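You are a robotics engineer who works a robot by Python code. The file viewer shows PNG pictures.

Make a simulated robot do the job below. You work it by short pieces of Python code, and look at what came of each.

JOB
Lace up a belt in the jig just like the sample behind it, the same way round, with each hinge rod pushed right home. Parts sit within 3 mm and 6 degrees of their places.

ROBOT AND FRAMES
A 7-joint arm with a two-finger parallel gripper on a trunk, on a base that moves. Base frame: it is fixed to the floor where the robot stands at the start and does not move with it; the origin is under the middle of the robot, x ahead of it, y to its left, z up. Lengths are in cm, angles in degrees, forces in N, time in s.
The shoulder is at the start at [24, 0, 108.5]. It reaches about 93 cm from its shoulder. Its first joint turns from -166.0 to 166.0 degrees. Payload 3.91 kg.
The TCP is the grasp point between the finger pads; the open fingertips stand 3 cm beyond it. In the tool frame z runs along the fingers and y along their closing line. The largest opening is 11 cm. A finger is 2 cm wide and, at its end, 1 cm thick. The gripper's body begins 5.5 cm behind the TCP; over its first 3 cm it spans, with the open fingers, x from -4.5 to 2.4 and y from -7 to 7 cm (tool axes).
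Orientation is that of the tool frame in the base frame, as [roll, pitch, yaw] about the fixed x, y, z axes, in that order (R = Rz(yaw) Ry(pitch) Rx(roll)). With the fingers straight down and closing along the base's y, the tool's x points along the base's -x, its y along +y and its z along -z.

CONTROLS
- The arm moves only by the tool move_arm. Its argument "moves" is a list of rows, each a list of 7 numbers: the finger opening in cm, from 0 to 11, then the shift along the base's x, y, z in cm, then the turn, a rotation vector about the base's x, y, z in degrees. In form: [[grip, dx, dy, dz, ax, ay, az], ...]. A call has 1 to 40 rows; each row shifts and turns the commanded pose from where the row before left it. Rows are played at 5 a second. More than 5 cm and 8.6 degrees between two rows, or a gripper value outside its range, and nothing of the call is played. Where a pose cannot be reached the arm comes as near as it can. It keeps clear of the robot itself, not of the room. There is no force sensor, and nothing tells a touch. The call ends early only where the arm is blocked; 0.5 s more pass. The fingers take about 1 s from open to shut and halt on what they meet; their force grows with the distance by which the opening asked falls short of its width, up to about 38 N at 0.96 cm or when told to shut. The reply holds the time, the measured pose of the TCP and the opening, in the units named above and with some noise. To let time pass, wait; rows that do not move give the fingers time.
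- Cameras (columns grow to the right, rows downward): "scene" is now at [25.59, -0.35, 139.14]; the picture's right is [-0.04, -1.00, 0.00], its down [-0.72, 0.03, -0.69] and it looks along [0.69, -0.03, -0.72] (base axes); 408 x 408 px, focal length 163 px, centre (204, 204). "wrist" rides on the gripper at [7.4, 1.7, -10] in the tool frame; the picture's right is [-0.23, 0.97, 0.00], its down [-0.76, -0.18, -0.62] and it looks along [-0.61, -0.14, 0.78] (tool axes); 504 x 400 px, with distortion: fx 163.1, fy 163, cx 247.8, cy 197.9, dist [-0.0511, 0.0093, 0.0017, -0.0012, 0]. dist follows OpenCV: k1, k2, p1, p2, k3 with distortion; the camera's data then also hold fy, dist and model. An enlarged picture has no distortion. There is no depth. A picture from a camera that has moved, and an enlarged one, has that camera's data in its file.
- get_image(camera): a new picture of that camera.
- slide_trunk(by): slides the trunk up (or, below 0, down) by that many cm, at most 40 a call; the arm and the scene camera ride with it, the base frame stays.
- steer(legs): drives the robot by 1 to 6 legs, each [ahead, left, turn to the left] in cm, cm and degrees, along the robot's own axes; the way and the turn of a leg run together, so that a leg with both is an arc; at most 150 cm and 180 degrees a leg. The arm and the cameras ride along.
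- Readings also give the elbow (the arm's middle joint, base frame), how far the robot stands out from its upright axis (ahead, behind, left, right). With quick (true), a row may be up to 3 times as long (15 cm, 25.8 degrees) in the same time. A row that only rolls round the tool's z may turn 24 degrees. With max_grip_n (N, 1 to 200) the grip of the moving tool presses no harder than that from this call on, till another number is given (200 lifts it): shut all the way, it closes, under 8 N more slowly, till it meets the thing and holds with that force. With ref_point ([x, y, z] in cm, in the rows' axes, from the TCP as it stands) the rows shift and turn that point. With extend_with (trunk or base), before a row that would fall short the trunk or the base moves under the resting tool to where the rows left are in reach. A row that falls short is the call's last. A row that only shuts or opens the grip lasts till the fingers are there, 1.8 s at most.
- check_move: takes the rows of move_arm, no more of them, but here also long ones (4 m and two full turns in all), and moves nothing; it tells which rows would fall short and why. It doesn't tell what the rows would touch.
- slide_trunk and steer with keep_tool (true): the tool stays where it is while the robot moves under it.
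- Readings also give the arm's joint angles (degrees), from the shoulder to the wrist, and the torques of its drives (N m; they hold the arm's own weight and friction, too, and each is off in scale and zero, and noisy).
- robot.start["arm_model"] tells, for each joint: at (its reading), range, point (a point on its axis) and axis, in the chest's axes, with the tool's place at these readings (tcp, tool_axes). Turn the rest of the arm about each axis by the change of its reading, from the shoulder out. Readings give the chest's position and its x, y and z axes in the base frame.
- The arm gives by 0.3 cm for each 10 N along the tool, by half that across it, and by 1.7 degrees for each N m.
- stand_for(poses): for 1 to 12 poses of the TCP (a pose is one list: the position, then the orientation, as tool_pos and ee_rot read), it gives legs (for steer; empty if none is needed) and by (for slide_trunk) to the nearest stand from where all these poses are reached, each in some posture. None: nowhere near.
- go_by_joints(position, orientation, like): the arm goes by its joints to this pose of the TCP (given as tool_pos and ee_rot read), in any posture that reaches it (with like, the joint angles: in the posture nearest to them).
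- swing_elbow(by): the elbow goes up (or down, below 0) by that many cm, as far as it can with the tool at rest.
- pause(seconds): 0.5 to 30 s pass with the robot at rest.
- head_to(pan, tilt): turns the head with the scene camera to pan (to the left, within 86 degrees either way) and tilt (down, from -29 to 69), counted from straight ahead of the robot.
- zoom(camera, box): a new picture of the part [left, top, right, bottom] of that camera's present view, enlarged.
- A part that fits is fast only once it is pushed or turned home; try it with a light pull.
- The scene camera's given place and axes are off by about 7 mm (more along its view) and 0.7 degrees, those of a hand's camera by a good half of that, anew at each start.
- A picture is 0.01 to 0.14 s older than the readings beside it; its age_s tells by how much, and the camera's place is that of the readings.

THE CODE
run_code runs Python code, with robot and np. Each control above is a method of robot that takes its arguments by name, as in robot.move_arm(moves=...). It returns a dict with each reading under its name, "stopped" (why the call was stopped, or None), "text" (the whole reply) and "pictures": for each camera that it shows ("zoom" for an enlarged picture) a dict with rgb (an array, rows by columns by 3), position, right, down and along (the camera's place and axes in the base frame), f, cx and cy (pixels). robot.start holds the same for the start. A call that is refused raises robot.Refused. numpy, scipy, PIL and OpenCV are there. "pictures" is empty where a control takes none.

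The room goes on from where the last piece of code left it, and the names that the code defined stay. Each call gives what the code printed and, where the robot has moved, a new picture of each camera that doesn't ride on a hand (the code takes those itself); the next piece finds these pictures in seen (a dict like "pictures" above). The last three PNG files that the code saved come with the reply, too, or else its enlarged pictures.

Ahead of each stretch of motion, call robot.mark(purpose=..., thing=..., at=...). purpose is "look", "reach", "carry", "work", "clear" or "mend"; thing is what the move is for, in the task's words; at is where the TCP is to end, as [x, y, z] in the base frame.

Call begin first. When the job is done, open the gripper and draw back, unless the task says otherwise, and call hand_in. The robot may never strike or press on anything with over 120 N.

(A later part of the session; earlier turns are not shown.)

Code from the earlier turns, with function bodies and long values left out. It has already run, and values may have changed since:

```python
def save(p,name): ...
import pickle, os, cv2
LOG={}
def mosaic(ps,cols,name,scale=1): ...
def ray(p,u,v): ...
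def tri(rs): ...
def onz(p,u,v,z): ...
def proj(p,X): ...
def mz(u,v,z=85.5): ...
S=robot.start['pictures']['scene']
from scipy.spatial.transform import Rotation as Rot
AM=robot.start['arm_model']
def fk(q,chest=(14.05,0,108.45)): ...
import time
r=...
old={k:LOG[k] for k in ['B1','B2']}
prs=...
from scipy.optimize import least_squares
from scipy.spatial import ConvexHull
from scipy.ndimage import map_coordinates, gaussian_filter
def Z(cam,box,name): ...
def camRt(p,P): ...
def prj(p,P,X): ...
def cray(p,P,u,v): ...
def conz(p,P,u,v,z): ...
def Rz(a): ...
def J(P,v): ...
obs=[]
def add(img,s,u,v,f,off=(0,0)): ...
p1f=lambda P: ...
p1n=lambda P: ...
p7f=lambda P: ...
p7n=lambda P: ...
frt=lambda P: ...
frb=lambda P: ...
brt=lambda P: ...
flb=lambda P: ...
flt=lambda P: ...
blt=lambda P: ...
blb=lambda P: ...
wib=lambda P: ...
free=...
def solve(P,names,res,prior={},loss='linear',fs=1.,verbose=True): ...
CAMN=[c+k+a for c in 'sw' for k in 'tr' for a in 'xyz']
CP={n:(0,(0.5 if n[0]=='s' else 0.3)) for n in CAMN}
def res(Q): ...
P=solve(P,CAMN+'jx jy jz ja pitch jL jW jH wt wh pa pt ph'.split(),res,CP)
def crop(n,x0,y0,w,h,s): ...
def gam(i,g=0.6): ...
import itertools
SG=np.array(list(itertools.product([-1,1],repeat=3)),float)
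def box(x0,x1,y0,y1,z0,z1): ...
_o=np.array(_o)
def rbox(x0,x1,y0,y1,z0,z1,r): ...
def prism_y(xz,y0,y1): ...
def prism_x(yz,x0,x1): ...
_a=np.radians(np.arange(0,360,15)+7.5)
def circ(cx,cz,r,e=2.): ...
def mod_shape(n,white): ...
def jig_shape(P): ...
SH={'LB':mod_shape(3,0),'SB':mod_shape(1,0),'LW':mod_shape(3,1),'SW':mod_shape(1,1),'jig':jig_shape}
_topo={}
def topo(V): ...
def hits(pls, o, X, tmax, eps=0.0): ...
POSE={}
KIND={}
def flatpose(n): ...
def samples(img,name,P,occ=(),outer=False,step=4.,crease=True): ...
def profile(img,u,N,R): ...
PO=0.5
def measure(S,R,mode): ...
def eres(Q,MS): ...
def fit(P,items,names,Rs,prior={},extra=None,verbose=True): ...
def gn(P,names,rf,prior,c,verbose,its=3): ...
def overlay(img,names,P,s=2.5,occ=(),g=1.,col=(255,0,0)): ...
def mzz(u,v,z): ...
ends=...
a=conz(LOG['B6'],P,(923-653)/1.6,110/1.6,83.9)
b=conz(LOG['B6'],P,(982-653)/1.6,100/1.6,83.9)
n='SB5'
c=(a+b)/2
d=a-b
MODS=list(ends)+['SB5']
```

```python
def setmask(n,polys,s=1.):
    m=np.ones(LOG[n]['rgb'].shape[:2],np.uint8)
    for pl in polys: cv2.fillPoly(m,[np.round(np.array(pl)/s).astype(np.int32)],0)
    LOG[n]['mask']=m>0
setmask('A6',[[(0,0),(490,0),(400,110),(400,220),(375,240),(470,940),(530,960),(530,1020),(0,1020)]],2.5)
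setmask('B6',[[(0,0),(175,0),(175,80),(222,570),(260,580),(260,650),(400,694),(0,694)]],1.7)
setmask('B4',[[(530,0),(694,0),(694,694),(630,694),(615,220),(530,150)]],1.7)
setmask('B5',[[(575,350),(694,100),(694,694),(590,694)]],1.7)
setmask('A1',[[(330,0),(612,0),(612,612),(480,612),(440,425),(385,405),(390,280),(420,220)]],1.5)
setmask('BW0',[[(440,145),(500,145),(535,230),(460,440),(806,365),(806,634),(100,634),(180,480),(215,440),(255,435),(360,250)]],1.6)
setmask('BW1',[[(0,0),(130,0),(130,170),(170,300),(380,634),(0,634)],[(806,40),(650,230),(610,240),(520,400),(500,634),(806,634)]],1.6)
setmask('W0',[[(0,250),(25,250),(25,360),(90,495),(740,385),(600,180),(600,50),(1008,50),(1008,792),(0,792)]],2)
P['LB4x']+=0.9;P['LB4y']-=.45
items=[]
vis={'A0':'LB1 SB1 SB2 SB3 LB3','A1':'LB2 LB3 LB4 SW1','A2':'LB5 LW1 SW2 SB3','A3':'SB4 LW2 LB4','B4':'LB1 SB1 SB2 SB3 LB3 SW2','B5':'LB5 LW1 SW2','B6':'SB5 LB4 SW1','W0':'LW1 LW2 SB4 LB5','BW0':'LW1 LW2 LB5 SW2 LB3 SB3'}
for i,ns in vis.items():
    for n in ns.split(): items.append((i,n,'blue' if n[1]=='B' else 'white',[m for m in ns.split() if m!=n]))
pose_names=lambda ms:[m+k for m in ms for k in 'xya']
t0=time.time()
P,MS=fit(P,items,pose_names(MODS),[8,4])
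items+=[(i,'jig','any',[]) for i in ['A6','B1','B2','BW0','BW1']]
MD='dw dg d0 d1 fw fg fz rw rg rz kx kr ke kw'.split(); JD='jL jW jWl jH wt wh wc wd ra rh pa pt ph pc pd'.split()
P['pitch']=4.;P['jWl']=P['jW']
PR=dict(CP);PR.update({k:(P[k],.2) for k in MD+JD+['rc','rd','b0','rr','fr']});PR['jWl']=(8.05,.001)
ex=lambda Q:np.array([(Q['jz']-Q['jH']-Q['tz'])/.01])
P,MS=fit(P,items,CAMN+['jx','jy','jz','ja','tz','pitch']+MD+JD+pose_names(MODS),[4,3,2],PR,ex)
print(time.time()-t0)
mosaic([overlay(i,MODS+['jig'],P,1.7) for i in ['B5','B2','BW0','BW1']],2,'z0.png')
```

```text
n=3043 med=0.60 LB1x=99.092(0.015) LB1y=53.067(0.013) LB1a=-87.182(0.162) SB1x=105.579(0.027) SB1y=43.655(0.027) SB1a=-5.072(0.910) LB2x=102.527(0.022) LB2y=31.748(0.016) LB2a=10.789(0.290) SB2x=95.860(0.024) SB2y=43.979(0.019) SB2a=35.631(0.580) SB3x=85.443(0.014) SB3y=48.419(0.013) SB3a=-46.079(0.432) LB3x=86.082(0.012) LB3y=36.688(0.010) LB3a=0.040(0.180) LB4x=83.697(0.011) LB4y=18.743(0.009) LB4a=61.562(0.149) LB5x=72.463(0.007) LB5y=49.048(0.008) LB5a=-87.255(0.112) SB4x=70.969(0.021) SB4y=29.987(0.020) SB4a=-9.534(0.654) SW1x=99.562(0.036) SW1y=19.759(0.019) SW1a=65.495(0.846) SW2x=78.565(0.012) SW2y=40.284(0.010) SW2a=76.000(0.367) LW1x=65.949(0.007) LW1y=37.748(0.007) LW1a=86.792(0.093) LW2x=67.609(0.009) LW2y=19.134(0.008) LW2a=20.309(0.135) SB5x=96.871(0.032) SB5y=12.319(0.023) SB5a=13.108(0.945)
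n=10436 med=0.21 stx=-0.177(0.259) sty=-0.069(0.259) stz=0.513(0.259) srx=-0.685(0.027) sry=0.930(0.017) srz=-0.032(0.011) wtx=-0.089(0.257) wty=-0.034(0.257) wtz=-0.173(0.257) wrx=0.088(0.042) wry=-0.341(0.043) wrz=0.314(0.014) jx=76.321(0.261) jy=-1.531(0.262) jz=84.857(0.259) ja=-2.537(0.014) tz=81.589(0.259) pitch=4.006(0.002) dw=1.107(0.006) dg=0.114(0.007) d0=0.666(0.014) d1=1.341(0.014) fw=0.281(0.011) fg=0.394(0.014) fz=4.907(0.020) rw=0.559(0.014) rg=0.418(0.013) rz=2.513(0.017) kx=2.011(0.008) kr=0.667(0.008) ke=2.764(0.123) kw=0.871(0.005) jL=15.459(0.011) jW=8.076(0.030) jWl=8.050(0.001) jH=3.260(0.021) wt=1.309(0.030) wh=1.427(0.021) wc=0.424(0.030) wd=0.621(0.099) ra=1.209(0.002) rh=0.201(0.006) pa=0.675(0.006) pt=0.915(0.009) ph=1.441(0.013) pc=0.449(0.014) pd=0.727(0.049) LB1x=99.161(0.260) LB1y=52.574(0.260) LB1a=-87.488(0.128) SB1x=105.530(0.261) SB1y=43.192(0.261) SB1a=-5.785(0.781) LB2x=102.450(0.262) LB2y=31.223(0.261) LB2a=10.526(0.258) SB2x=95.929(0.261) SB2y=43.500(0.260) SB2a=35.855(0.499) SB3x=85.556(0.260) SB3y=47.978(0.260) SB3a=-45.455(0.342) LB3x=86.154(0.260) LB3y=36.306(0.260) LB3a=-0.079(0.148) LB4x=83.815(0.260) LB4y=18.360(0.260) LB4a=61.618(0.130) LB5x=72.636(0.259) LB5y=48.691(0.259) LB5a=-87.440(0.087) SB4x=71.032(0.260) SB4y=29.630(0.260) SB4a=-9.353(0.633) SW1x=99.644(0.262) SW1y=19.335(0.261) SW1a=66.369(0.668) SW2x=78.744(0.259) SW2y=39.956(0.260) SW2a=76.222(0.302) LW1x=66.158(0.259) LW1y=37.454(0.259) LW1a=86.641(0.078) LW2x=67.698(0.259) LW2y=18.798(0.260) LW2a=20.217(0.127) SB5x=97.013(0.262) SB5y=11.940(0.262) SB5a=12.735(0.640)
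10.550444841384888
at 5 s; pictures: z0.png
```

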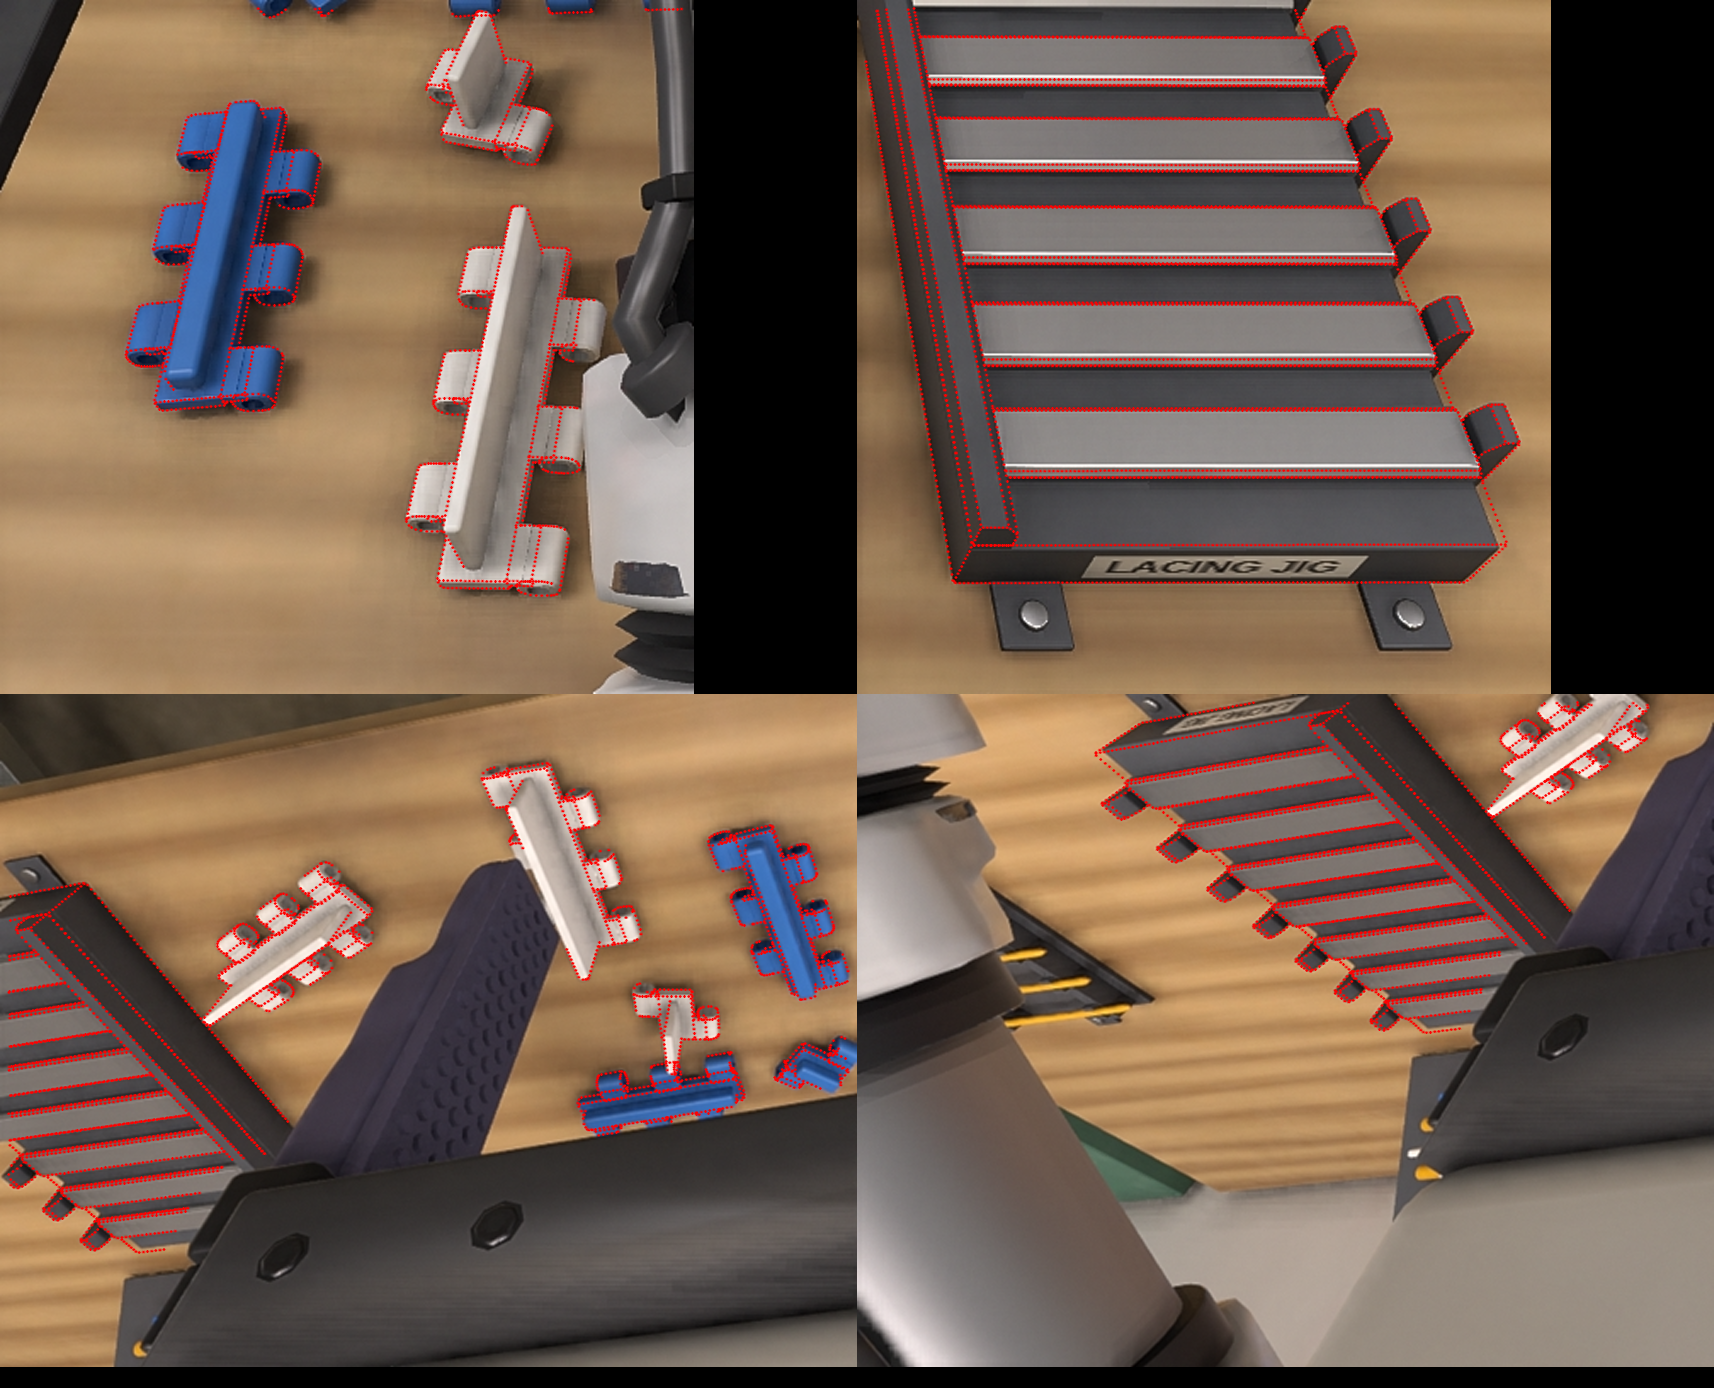

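```python
def Rrpy(e): return Rot.from_euler('xyz',e,degrees=True).as_matrix()
def rawRt(p):
    R=np.stack([p['right'],p['down'],p['along']],1).astype(float);U,_,Vt=np.linalg.svd(R);return U@Vt,np.array(p['position'],float)
R0,t0=rawRt(LOG['W0']);Rt0=np.array(AM['tool_axes']).T
MR=Rt0.T@R0;U_,_,V_=np.linalg.svd(MR);MR=U_@V_
print(MR.T.round(4),(t0-robot.start['tool_pos'])@Rt0)
R1,t1=rawRt(LOG['F0']);print((Rrpy(r['ee_rot']).T@R1).T.round(4) if 'ee_rot' in r else '')
MT=np.array([7.38,1.74,-10.02])
def toolRt(p):
    R,t=rawRt(p);Rt=R@MR.T;return Rt,t-Rt@MT
def intool(p,P,u,v,ax,val):
    o,d=cray(p,P,u,v);R,t=toolRt(p);o=(o-t)@R;d=d@R;return o+d*(val-o[ax])/d[ax]
for n,pts,y in (('F0',[(404,113),(473,236),(340,620),(150,630)],-5.495),('F1',[(190,117),(190,283),(398,620),(610,590)],5.495)):
    for u,v in pts: print(n,intool(LOG[n],P,u/1.6,v/1.6,1,y).round(2))
mosaic([gam(crop('F0',150,40,200,200,4),.5),gam(crop('F1',80,30,200,200,4),.5)],2,'z0.png')
```

```text
[[-0.2271  0.9739  0.0013]
 [-0.7625 -0.177  -0.6223]
 [-0.6058 -0.1423  0.7828]] [ 7.409448  1.846215 -9.979264]
[[-2.257e-01  9.742e-01  7.000e-04]
 [-7.629e-01 -1.763e-01 -6.220e-01]
 [-6.058e-01 -1.409e-01  7.830e-01]]
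F0 [ 0.57 -5.49  3.85]
F0 [-1.27 -5.49  3.98]
F0 [-1.43 -5.49 -1.7 ]
F0 [ 0.54 -5.49 -3.35]
F1 [1.33 5.5  2.36]
F1 [-0.4   5.5   2.32]
F1 [-0.49  5.5  -2.5 ]
F1 [ 1.66  5.49 -4.59]
at 5 s; pictures: z0.png
```

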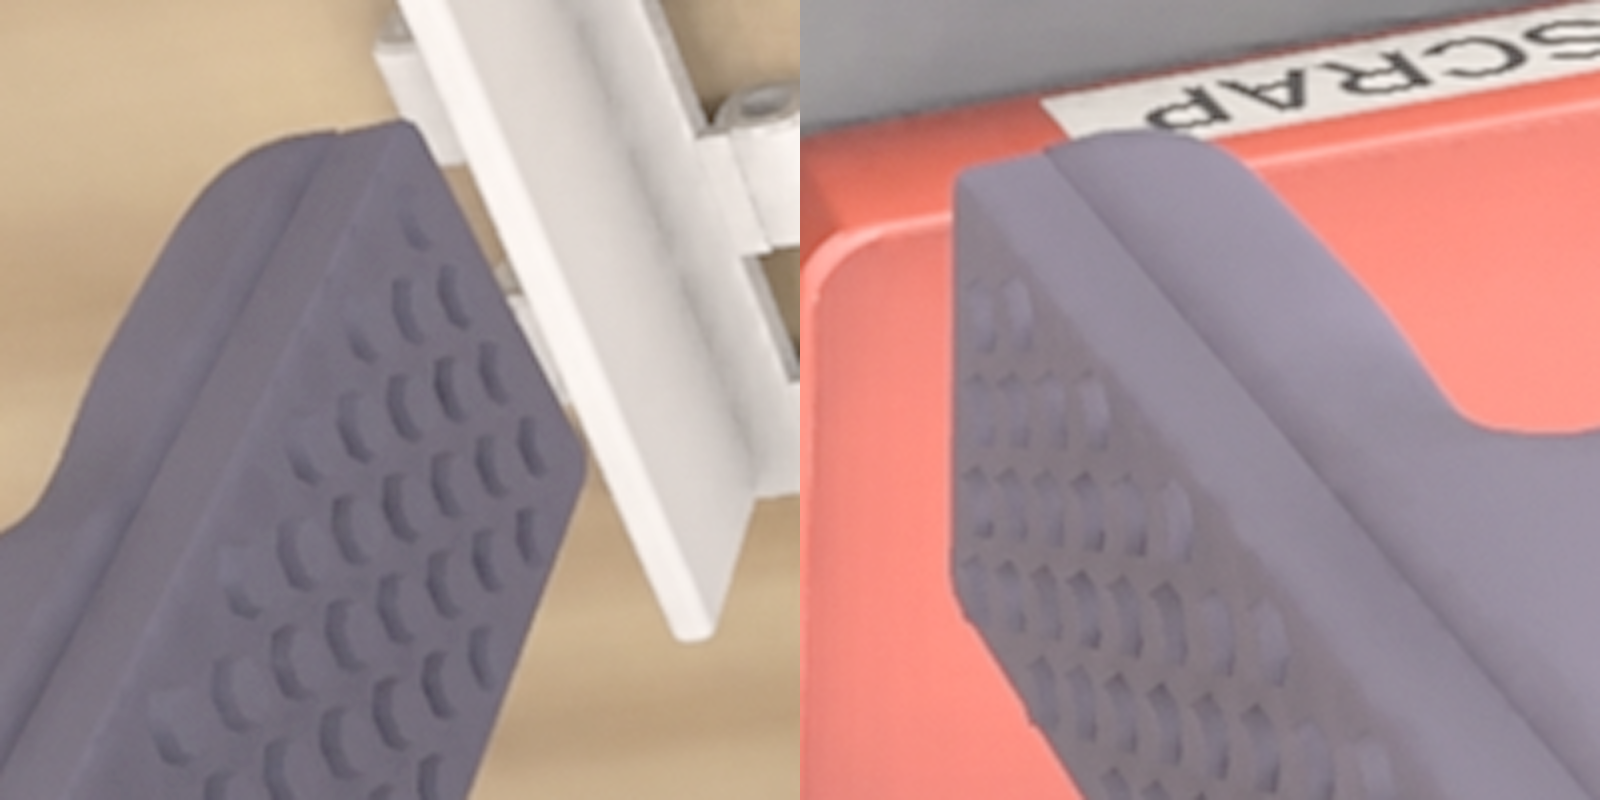

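```python
P.update(jH=2.8,jz=P['tz']+2.8,rh=.66,wh=1.9,ph=1.9,jx=P['jx']+.3,jy=P['jy']-.12,hw=.95,po=.03)
FO=[('F0',150+408/4,40+118/4,1,-1,10.99),('F0',150+590/4,40+452/4,-1,-1,10.99),('F1',80+155/4,30+172/4,1,1,10.99),('F1',80+150/4,30+585/4,-1,1,10.99)]
def ex(Q):
    r=[(Q['jz']-Q['jH']-Q['tz'])/.01]
    for n,u,v,sx,sy,w in FO:
        R,t=toolRt(LOG[n]);r+=list((prj(LOG[n],Q,R@[sx*Q['hw'],sy*(w/2+Q['po']),3.]+t)-[u,v])/1.5)
    return np.array(r)
PR['hw']=(.97,.05);PR['po']=(.03,.05);PR['rh']=(.66,.002);PR['jH']=(2.8,.05)
P=gn(P,['wtx','wty','wtz','hw','po'],lambda Q:ex(Q)[1:],PR,10,True)
P,_=fit(P,items,[c for c in CAMN if c[:2]!='wt']+['jx','jy','jz','ja','tz']+pose_names(MODS),[12,8,5,3],PR,ex,verbose=False)
ALLN=CAMN+['hw','po','jx','jy','jz','ja','tz']+MD+JD+pose_names(MODS)
P,MS=fit(P,items,ALLN,[4,3,2],PR,ex)
print(ex(P).round(1))
Z('scene',[225,110,293,178],'B8')
X,e=tri([cray(LOG['oB2'] if 0 else LOG['B0'],P,1005/3+1.3,1220/3+.4),cray(LOG['A7'],P,821/2.5,994/2.5)]);print('board br',X,e)
X2,e=tri([cray(LOG['B0'],P,948/3+1.3,458/3+.4),cray(LOG['A7'],P,694/2.5,402/2.5)]);print('flight5',X2,e)
X3,e=tri([cray(LOG['B0'],P,903/3+1.3,941/3+.4),cray(LOG['A7'],P,685/2.5,769/2.5)]);print('flight2',X3,e)
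print('board bl',conz(LOG['B0'],P,77/3+1.3,1218/3+.4,X[2]))
S0=dict(S,cam='scene');S1=dict(LOG['S1'],cam='scene')
print('top r',tri([cray(S0,P,232,107.5),cray(S1,P,724/2.5,296/2.5)]),'top l',tri([cray(S0,P,182,107),cray(S1,P,584/2.5,295/2.5)]))
mosaic([overlay(i,['jig'],P,2.,g=.7) for i in ['B2','BW2']],2,'z0.png')
```

```text
n=8 med=0.29 wtx=-0.389(0.013) wty=0.160(0.022) wtz=-0.432(0.126) hw=0.935(0.015) po=0.001(0.045)
n=10710 med=0.21 stx=0.133(0.032) sty=-0.268(0.049) stz=0.231(0.126) srx=-0.725(0.021) sry=0.937(0.017) srz=-0.038(0.009) wtx=-0.373(0.020) wty=0.158(0.027) wtz=-0.422(0.125) wrx=0.113(0.039) wry=-0.378(0.042) wrz=0.297(0.013) hw=0.939(0.018) po=0.004(0.044) jx=76.232(0.071) jy=-1.844(0.046) jz=84.749(0.115) ja=-2.528(0.014) tz=81.879(0.114) dw=1.107(0.006) dg=0.113(0.007) d0=0.667(0.014) d1=1.343(0.015) fw=0.282(0.011) fg=0.395(0.014) fz=4.911(0.021) rw=0.561(0.014) rg=0.416(0.013) rz=2.512(0.017) kx=2.011(0.008) kr=0.668(0.008) ke=2.741(0.126) kw=0.872(0.005) jL=15.470(0.006) jW=8.061(0.027) jWl=8.050(0.001) jH=2.835(0.015) wt=1.304(0.027) wh=1.846(0.017) wc=0.418(0.027) wd=0.601(0.090) ra=1.179(0.002) rh=0.659(0.002) pa=0.676(0.006) pt=0.942(0.008) ph=1.857(0.012) pc=0.477(0.014) pd=0.769(0.050) LB1x=99.061(0.071) LB1y=52.258(0.037) LB1a=-87.503(0.128) SB1x=105.424(0.074) SB1y=42.871(0.043) SB1a=-5.765(0.778) LB2x=102.341(0.073) LB2y=30.901(0.041) LB2a=10.528(0.257) SB2x=95.831(0.072) SB2y=43.186(0.039) SB2a=35.828(0.508) SB3x=85.463(0.070) SB3y=47.670(0.036) SB3a=-45.449(0.341) LB3x=86.061(0.070) LB3y=35.994(0.036) LB3a=-0.099(0.148) LB4x=83.724(0.070) LB4y=18.047(0.038) LB4a=61.600(0.128) LB5x=72.548(0.069) LB5y=48.387(0.032) LB5a=-87.451(0.087) SB4x=70.942(0.072) SB4y=29.323(0.037) SB4a=-9.304(0.576) SW1x=99.544(0.076) SW1y=19.017(0.042) SW1a=66.462(0.715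) SW2x=78.655(0.070) SW2y=39.647(0.034) SW2a=76.199(0.323) LW1x=66.069(0.069) LW1y=37.147(0.032) LW1a=86.616(0.077) LW2x=67.610(0.069) LW2y=18.485(0.035) LW2a=20.201(0.127) SB5x=96.924(0.075) SB5y=11.620(0.046) SB5a=12.698(0.696)
[ 3.5 -0.  -0.1 -0.9  1.3 -0.1 -0.1  0.3  0.1]
board br [ 97.8663395  -19.30229654  82.47991085] [np.float64(0.009361940732183069), np.float64(0.009361940732207589)]
flight5 [105.63939977 -13.80135446 101.52016643] [np.float64(0.001124002574816399), np.float64(0.0011240025748064312)]
flight2 [ 98.75702617 -13.52062047  91.75373795] [np.float64(0.029930069312042246), np.float64(0.029930069312054136)]
board bl [98.90752859  6.64702131 82.47991085]
top r (array([118.2959695 , -19.96208753, 111.8996428 ]), [np.float64(0.05169045653863287), np.float64(0.05169045653864327)]) top l (array([119.62251736,   5.59782322, 111.78323272]), [np.float64(0.07958770109448872), np.float64(0.07958770109450929)])
at 5 s; pictures: none, as the robot has not moved
```

```python
def Rtool(psi,tilt=0): return Rrpy([180,0,psi])
RD=[]
def cur():
    p=dict(robot.get_image(camera='wrist')['pictures']['wrist'],cam='wrist');LOG['last']=p
    return toolRt(p)
def bez(pts,n=60):
    t=np.linspace(0,1,n)[:,None];q=[np.asarray(p,float)[None]+0*t for p in pts]
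    while len(q)>1: q=[a*(1-t)+b*t for a,b in zip(q[:-1],q[1:])]
    return q[0]
def rounded(pts,r=4.):
    pts=[np.asarray(p,float) for p in pts];out=[pts[0][None]];rs=r if np.ndim(r) else [r]*len(pts)
    for i in range(1,len(pts)-1):
        a,b,c=pts[i-1:i+2];la,lc=np.linalg.norm(a-b),np.linalg.norm(c-b)
        ri=rs[i-1];ri=ri if np.ndim(ri) else (ri,ri)
        ra=min(ri[0],la*(1 if i==1 else .5));rc=min(ri[1],lc*(1 if i==len(pts)-2 else .5))
        out.append(bez([b+(a-b)*ra/la,b,b+(c-b)*rc/lc],30))
    out.append(pts[-1][None]);C=np.concatenate(out)
    s=np.r_[0,np.cumsum(np.linalg.norm(np.diff(C,axis=0),axis=1))];k=np.r_[True,np.diff(s)>1e-9];C,s=C[k],s[k]
    ss=np.linspace(0,s[-1],600);return np.stack([np.interp(ss,s,C[:,j]) for j in range(3)],1),ss
def sm(x): x=np.clip(x,0,1);return x*x*(3-2*x)
def plan(pts,R0,R1,g0,g1=None,r=4.,rot=(0,0),gr=(0,0),v=4.6,acc=1.3,dec=1.0,v0=.3,v1=.2,dpsi=None):
    C,ss=rounded(pts,r);L=ss[-1];g1=g0 if g1 is None else g1
    f=sm((ss-rot[0])/max(L-rot[0]-rot[1],1e-6));G=g0+(g1-g0)*sm((ss-gr[0])/max(L-gr[0]-gr[1],1e-6))
    if dpsi is None:
        rv=Rot.from_matrix(R1@R0.T).as_rotvec();Rs=lambda k:Rot.from_rotvec(rv*k).as_matrix()@R0;ang=np.degrees(np.linalg.norm(rv))
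    else:
        rv=Rot.from_matrix(R1@(Rz(dpsi)@R0).T).as_rotvec();Rs=lambda k:Rot.from_rotvec(rv*k).as_matrix()@Rz(dpsi*k)@R0;ang=abs(dpsi)+np.degrees(np.linalg.norm(rv))
    m=np.r_[0,np.cumsum(np.maximum(np.diff(ss),np.diff(f)*ang*4.6/8.0))];M=m[-1]
    vv=np.minimum(v,np.minimum(np.sqrt(v0**2+2*acc*m),np.sqrt(v1**2+2*dec*(M-m))))
    T=np.r_[0,np.cumsum(np.diff(m)/((vv[1:]+vv[:-1])/2))];n=max(1,int(np.ceil(T[-1])));tt=np.linspace(0,T[-1],n+1)
    X=np.stack([np.interp(tt,T,C[:,j]) for j in range(3)],1);F=np.interp(tt,T,f);GG=np.interp(tt,T,G)
    return [[float(GG[i+1]),*map(float,X[i+1]-X[i]),*map(float,Rot.from_matrix(Rs(F[i+1])@Rs(F[i]).T).as_rotvec(degrees=True))] for i in range(n)]
def run(rows,Rg=None,tg=None,**kw):
    global last
    r=robot.move_arm(moves=rows,**kw);last=r;R,t=cur();RD.append((r['tool_pos'],r['ee_rot'],rawRt(LOG['last'])))
    print(len(rows),'rows; stopped:',r['stopped'],'| tcp',t.round(2),'read',r['tool_pos'],r['ee_rot'],'grip',r['gripper_width'],'q',r['joint angles'],'elbow',r['elbow'],'tq',r['joint torques'])
    if tg is not None: print('   err',(t-tg).round(3),Rot.from_matrix(R@Rg.T).as_rotvec(degrees=True).round(2))
    return R,t
def wz(name,X,half):
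    # enlarged wrist picture round the world point X
    p=LOG['last'];R,t=camRt(p,P);Y=(np.asarray(X,float)-t)@R;u=247.8+163.1*Y[0]/Y[2];v=197.9+163*Y[1]/Y[2];h=163*half/Y[2]
    h=max(h,42);w=h;h=h*400/504
    u=np.clip(u,w,504-w);v=np.clip(v,h,400-h)
    return Z('wrist',[u-w,v-h,u+w,v+h],name)
def sz(name,X,half=34):
    p=dict(robot.get_image(camera='scene')['pictures']['scene'],cam='scene');u,v=prj(p,P,X)
    u=np.clip(round(u),half,408-half);v=np.clip(round(v),half,408-half)
    return Z('scene',[u-half,v-half,u+half,v+half],name)
R,t=cur();n='LB5'
tg=np.array([P[n+'x'],P[n+'y'],P['tz']+9.]);Rg=Rtool(P[n+'a']-90)
rows=plan([t,tg+[0,0,8],tg],R,Rg,11,3.6,r=8,gr=(0,6))
print(np.round(rows,2));print(robot.check_move(moves=rows)['text'])
robot.mark(purpose='reach',thing='long blue module for row 1',at=list(map(float,tg-[0,0,4.4])))
run(rows,Rg,tg)
wz('h1',[P[n+'x'],P[n+'y'],P['tz']+1],11);sz('h1s',tg-[0,0,5])
mosaic([overlay('h1',MODS,P,2.4)],1,'z0.png');mosaic([LOG['last']],1,'z1.png',2);mosaic([LOG['h1s']],1,'z2.png',2)
```

```text
[[ 1.097e+01  7.200e-01 -2.100e-01 -5.300e-01 -0.000e+00 -0.000e+00
   1.000e-02]
 [ 1.073e+01  1.700e+00 -5.100e-01 -1.250e+00 -0.000e+00 -0.000e+00
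   6.000e-02]
 [ 9.900e+00  2.680e+00 -8.000e-01 -1.980e+00 -0.000e+00 -0.000e+00
   1.900e-01]
 [ 8.320e+00  3.460e+00 -1.030e+00 -2.560e+00 -1.000e-02 -0.000e+00
   3.900e-01]
 [ 6.470e+00  3.530e+00 -1.050e+00 -2.610e+00 -1.000e-02 -0.000e+00
   4.900e-01]
 [ 4.810e+00  3.470e+00 -1.030e+00 -2.690e+00 -1.000e-02 -0.000e+00
   5.000e-01]
 [ 3.780e+00  2.730e+00 -8.100e-01 -3.330e+00 -1.000e-02 -0.000e+00
   4.300e-01]
 [ 3.600e+00  1.410e+00 -4.200e-01 -3.240e+00 -0.000e+00 -0.000e+00
   2.600e-01]
 [ 3.600e+00  5.200e-01 -1.600e-01 -2.540e+00 -0.000e+00 -0.000e+00
   1.100e-01]
 [ 3.600e+00  1.300e-01 -4.000e-02 -1.630e+00 -0.000e+00 -0.000e+00
   3.000e-02]
 [ 3.600e+00  1.000e-02 -0.000e+00 -6.800e-01 -0.000e+00 -0.000e+00
   0.000e+00]]
every row is in reach
11 rows; stopped: None | tcp [72.56 48.23 90.93] read [72.65, 48.38, 90.71] [-180.0, -0.1, -177.3] grip 3.6 q [24.7, 92.8, -87.0, 120.9, -85.9, 91.2, -86.4] elbow [73.15, 12.34, 110.21] tq [-0.12, 11.84, 7.3, 0.26, -0.09, -0.1, -0.05]
   err [ 0.017 -0.16   0.055] [0.   0.05 0.13]
at 7 s; pictures: scene, z0.png, z1.png, z2.png
```

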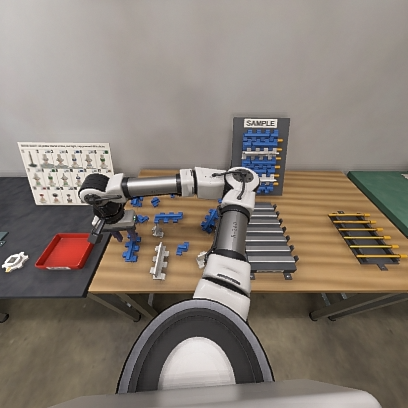

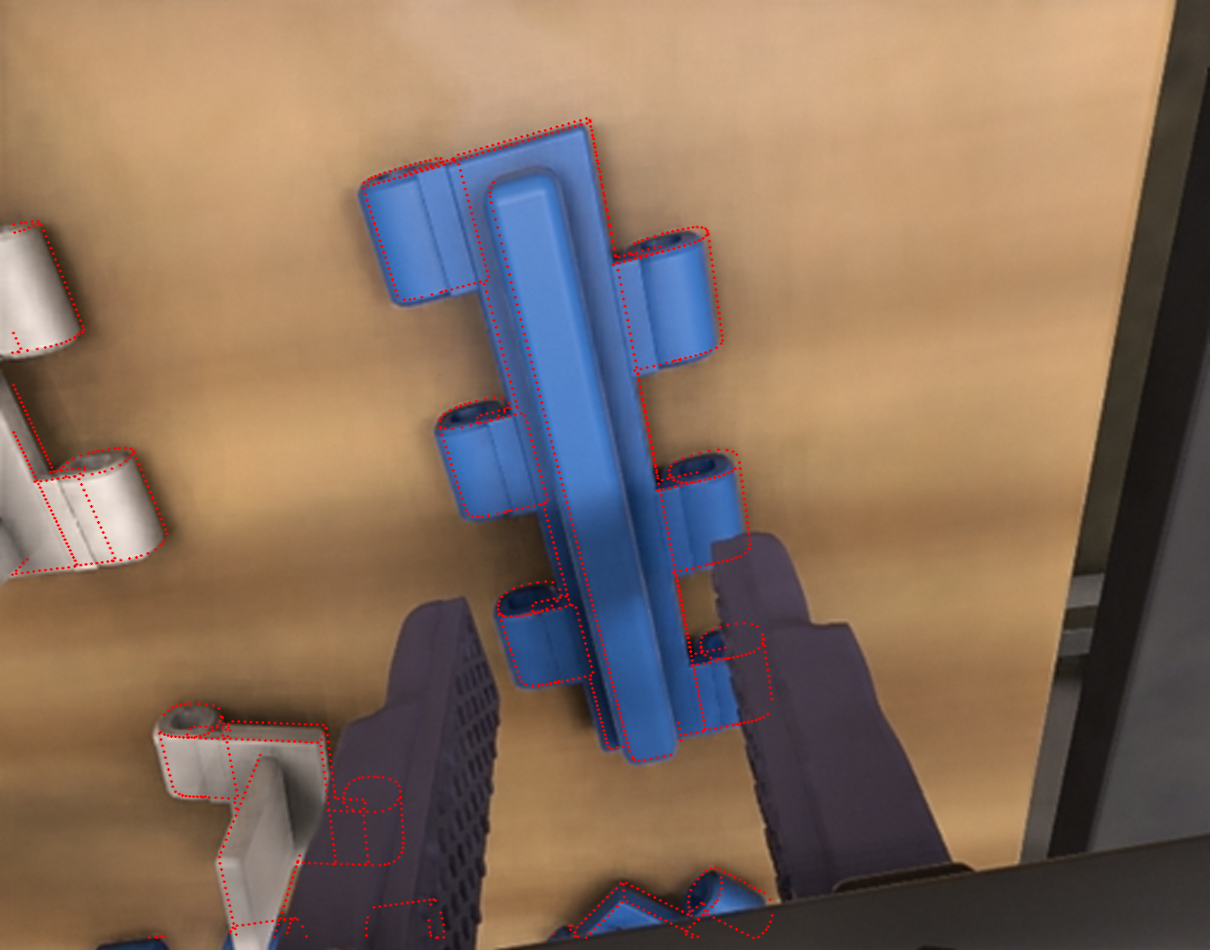

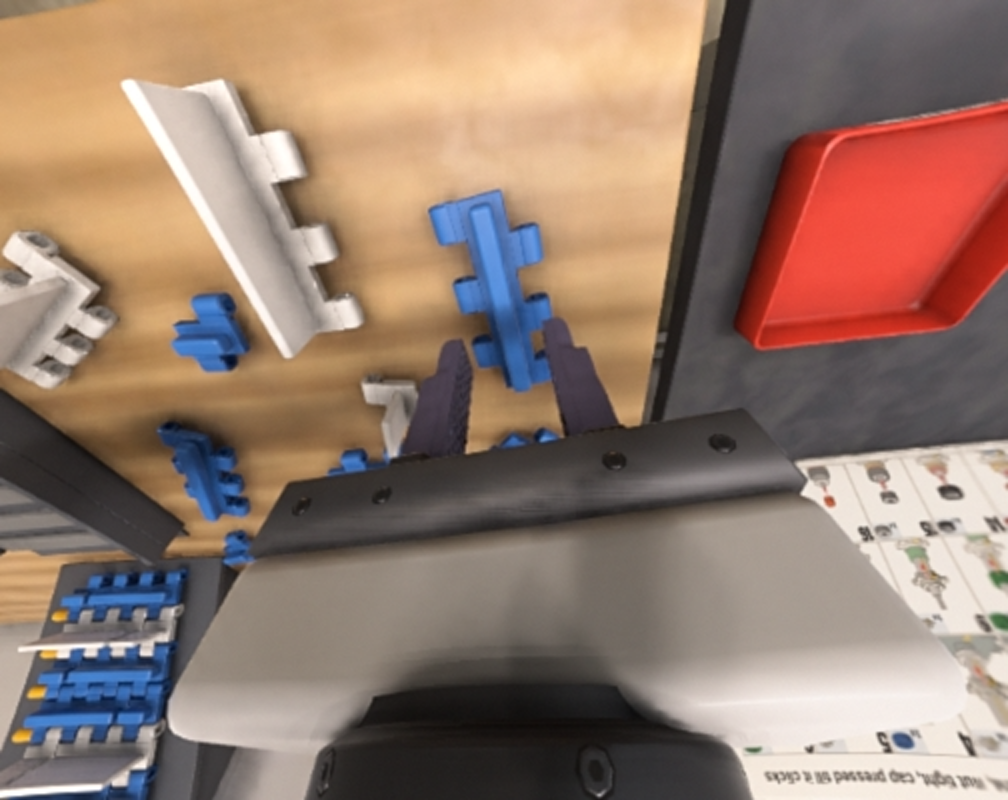

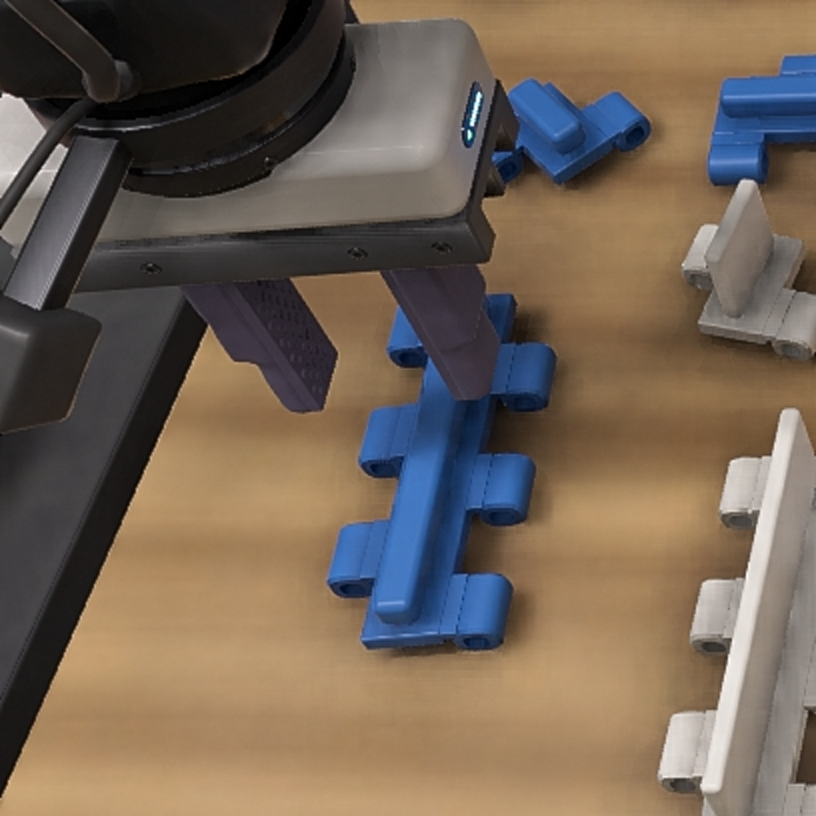

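```python
def mod_shape(n,white):
    def f(P):
        U=P['U'];L=U*n/2;out=[];c=P['dc']
        out.append(np.concatenate([box(-P['dw']+c*(k!=0),P['dw']-c*(k!=0),-L+P['dg']+c*(k!=1),L-P['dg']-c*(k!=1),P['d0']+c*(k!=2),P['d1']-c*(k!=2)) for k in range(3)]))
        if white: out.append(rbox(-P['fw'],P['fw'],-L+P['fg'],L-P['fg'],P['d1']-.1,P['fz'],P['fr']))
        else: out.append(rbox(-P['rw'],P['rw'],-L+P['rg'],L-P['rg'],P['d1']-.1,P['rz'],P['rr']))
        for s in (-1,1):
            for i in range(n):
                yc=-s*(L-U/4-U*i)
                out.append(np.r_[prism_y(circ(s*P['kx'],P['kr'],P['kr'],P['ke']),yc-P['kw']+P['kc'],yc+P['kw']-P['kc']),prism_y(circ(s*P['kx'],P['kr'],P['kr']-P['kc'],P['ke']),yc-P['kw'],yc+P['kw'])])
                out.append(box(s*(P['dw']-.1),s*P['bx'],yc-P['kw'],yc+P['kw'],P['b0'],P['d1']))
        return out
    return f
SH.update({'LB':mod_shape(3,0),'SB':mod_shape(1,0),'LW':mod_shape(3,1),'SW':mod_shape(1,1)})
P.update(kc=.08,dc=.03,bx=1.6,b0=1.05)
def hand_shape(w):
    def f(P):
        out=[box(-4.7,2.7,-7.6,7.6,-12,-5.3)]
        for s in (-1,1):
            out.append(box(-1.08,1.12,s*(w/2-.1),s*(w/2+1.15),0,3.08));out.append(box(-1.2,1.35,s*(w/2-.1),s*(w/2+1.9),-6,1.5))
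        return out
    return f
POSE_T=lambda P,p:p['tool']
def reg(name,w):
    # record the tool's pose and opening with the picture; returns the name of the hand as an occluder
    p=LOG[name];p['tool']=toolRt(LOG['last']);p['w']=w;h='hand%.1f'%w
    SH[h]=hand_shape(round(w,1));KIND[h]=h;POSE[h]=POSE_T;return h
h=reg('h1',3.6);reg('h1s',3.6)
wz('h1b',[P['LB5x']-2.5,P['LB5y'],P['tz']+1],4);reg('h1b',3.6)
wz('h1c',[P['LW1x'],P['LW1y'],P['tz']+2],9);reg('h1c',3.6)
wz('h1f',cur()[1]-[0,0,2],3);reg('h1f',3.6)
sz('h1t',[85,33,83]);reg('h1t',3.6)
for n in ('F0','F1'): LOG[n]['tool']=toolRt(LOG[n])
new=[('h1','LB5','blue',[h]),('h1b','LB5','blue',[h]),('h1c','LW1','white',[h]),('h1c','SB4','blue',[h,'LW1']),('h1','SW2','white',[h]),('h1s','LB5','blue',[h]),('h1s','SW2','white',[h])]
for n in ('h1','h1b','h1c'): LOG[n]['rs']=1.7
LOG['h1b']['rs']=3
items+=new
MD2=MD+['kc','rr','fr','b0','bx'];PR.update(kc=(.08,.03),bx=(1.6,.1),b0=(1.05,.1),rr=(.2,.05),fr=(.12,.05),jH=(2.8,.05))
ALLN=CAMN+['hw','po','jx','jy','jz','ja','tz']+MD2+JD+pose_names(MODS)
P,MS=fit(P,items,ALLN,[4,3,2],PR,ex)
mosaic([overlay('h1b',MODS,P,2.4,occ=[h])],1,'z0.png');mosaic([overlay('h1c',MODS,P,2.4,occ=[h])],1,'z1.png')
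mosaic([gam(crop('h1f',0,0,504,396,2),.6),gam(crop('h1s',90,110,200,130,5),.6)],1,'z2.png')
```

```text
n=11681 med=0.20 stx=0.195(0.025) sty=-0.357(0.042) stz=0.257(0.125) srx=-0.737(0.021) sry=0.998(0.013) srz=-0.056(0.009) wtx=-0.327(0.019) wty=0.117(0.024) wtz=-0.338(0.125) wrx=-0.000(0.013) wry=-0.501(0.013) wrz=0.269(0.013) hw=0.932(0.017) po=-0.021(0.043) jx=76.287(0.066) jy=-1.982(0.035) jz=84.806(0.114) ja=-2.548(0.013) tz=81.811(0.111) dw=1.135(0.002) dg=0.098(0.005) d0=0.692(0.011) d1=1.362(0.010) fw=0.281(0.013) fg=0.373(0.013) fz=4.957(0.022) rw=0.563(0.014) rg=0.405(0.017) rz=2.554(0.020) kx=1.991(0.005) kr=0.692(0.005) ke=2.764(0.077) kw=0.921(0.003) kc=0.090(0.006) rr=0.226(0.038) fr=0.141(0.039) b0=1.217(0.043) bx=1.592(0.017) jL=15.468(0.006) jW=8.063(0.027) jWl=8.050(0.001) jH=2.860(0.015) wt=1.300(0.027) wh=1.804(0.016) wc=0.412(0.027) wd=0.578(0.089) ra=1.176(0.002) rh=0.659(0.002) pa=0.676(0.006) pt=0.941(0.008) ph=1.863(0.012) pc=0.472(0.014) pd=0.773(0.050) LB1x=99.184(0.065) LB1y=52.119(0.023) LB1a=-87.537(0.117) SB1x=105.550(0.069) SB1y=42.731(0.031) SB1a=-5.989(0.714) LB2x=102.467(0.068) LB2y=30.768(0.029) LB2a=10.618(0.289) SB2x=95.950(0.067) SB2y=43.054(0.025) SB2a=35.310(0.476) SB3x=85.585(0.065) SB3y=47.546(0.023) SB3a=-45.224(0.320) LB3x=86.179(0.065) LB3y=35.865(0.023) LB3a=-0.095(0.156) LB4x=83.849(0.065) LB4y=17.905(0.022) LB4a=61.528(0.125) LB5x=72.662(0.064) LB5y=48.262(0.019) LB5a=-87.541(0.032) SB4x=71.042(0.065) SB4y=29.192(0.023) SB4a=-9.085(0.241) SW1x=99.674(0.071) SW1y=18.875(0.026) SW1a=66.718(0.577) SW2x=78.768(0.065) SW2y=39.524(0.021) SW2a=76.379(0.256) LW1x=66.161(0.064) LW1y=37.038(0.020) LW1a=86.482(0.049) LW2x=67.723(0.065) LW2y=18.343(0.022) LW2a=20.280(0.126) SB5x=97.065(0.070) SB5y=11.451(0.030) SB5a=12.205(0.649)
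at 7 s; pictures: z0.png, z1.png, z2.png
```

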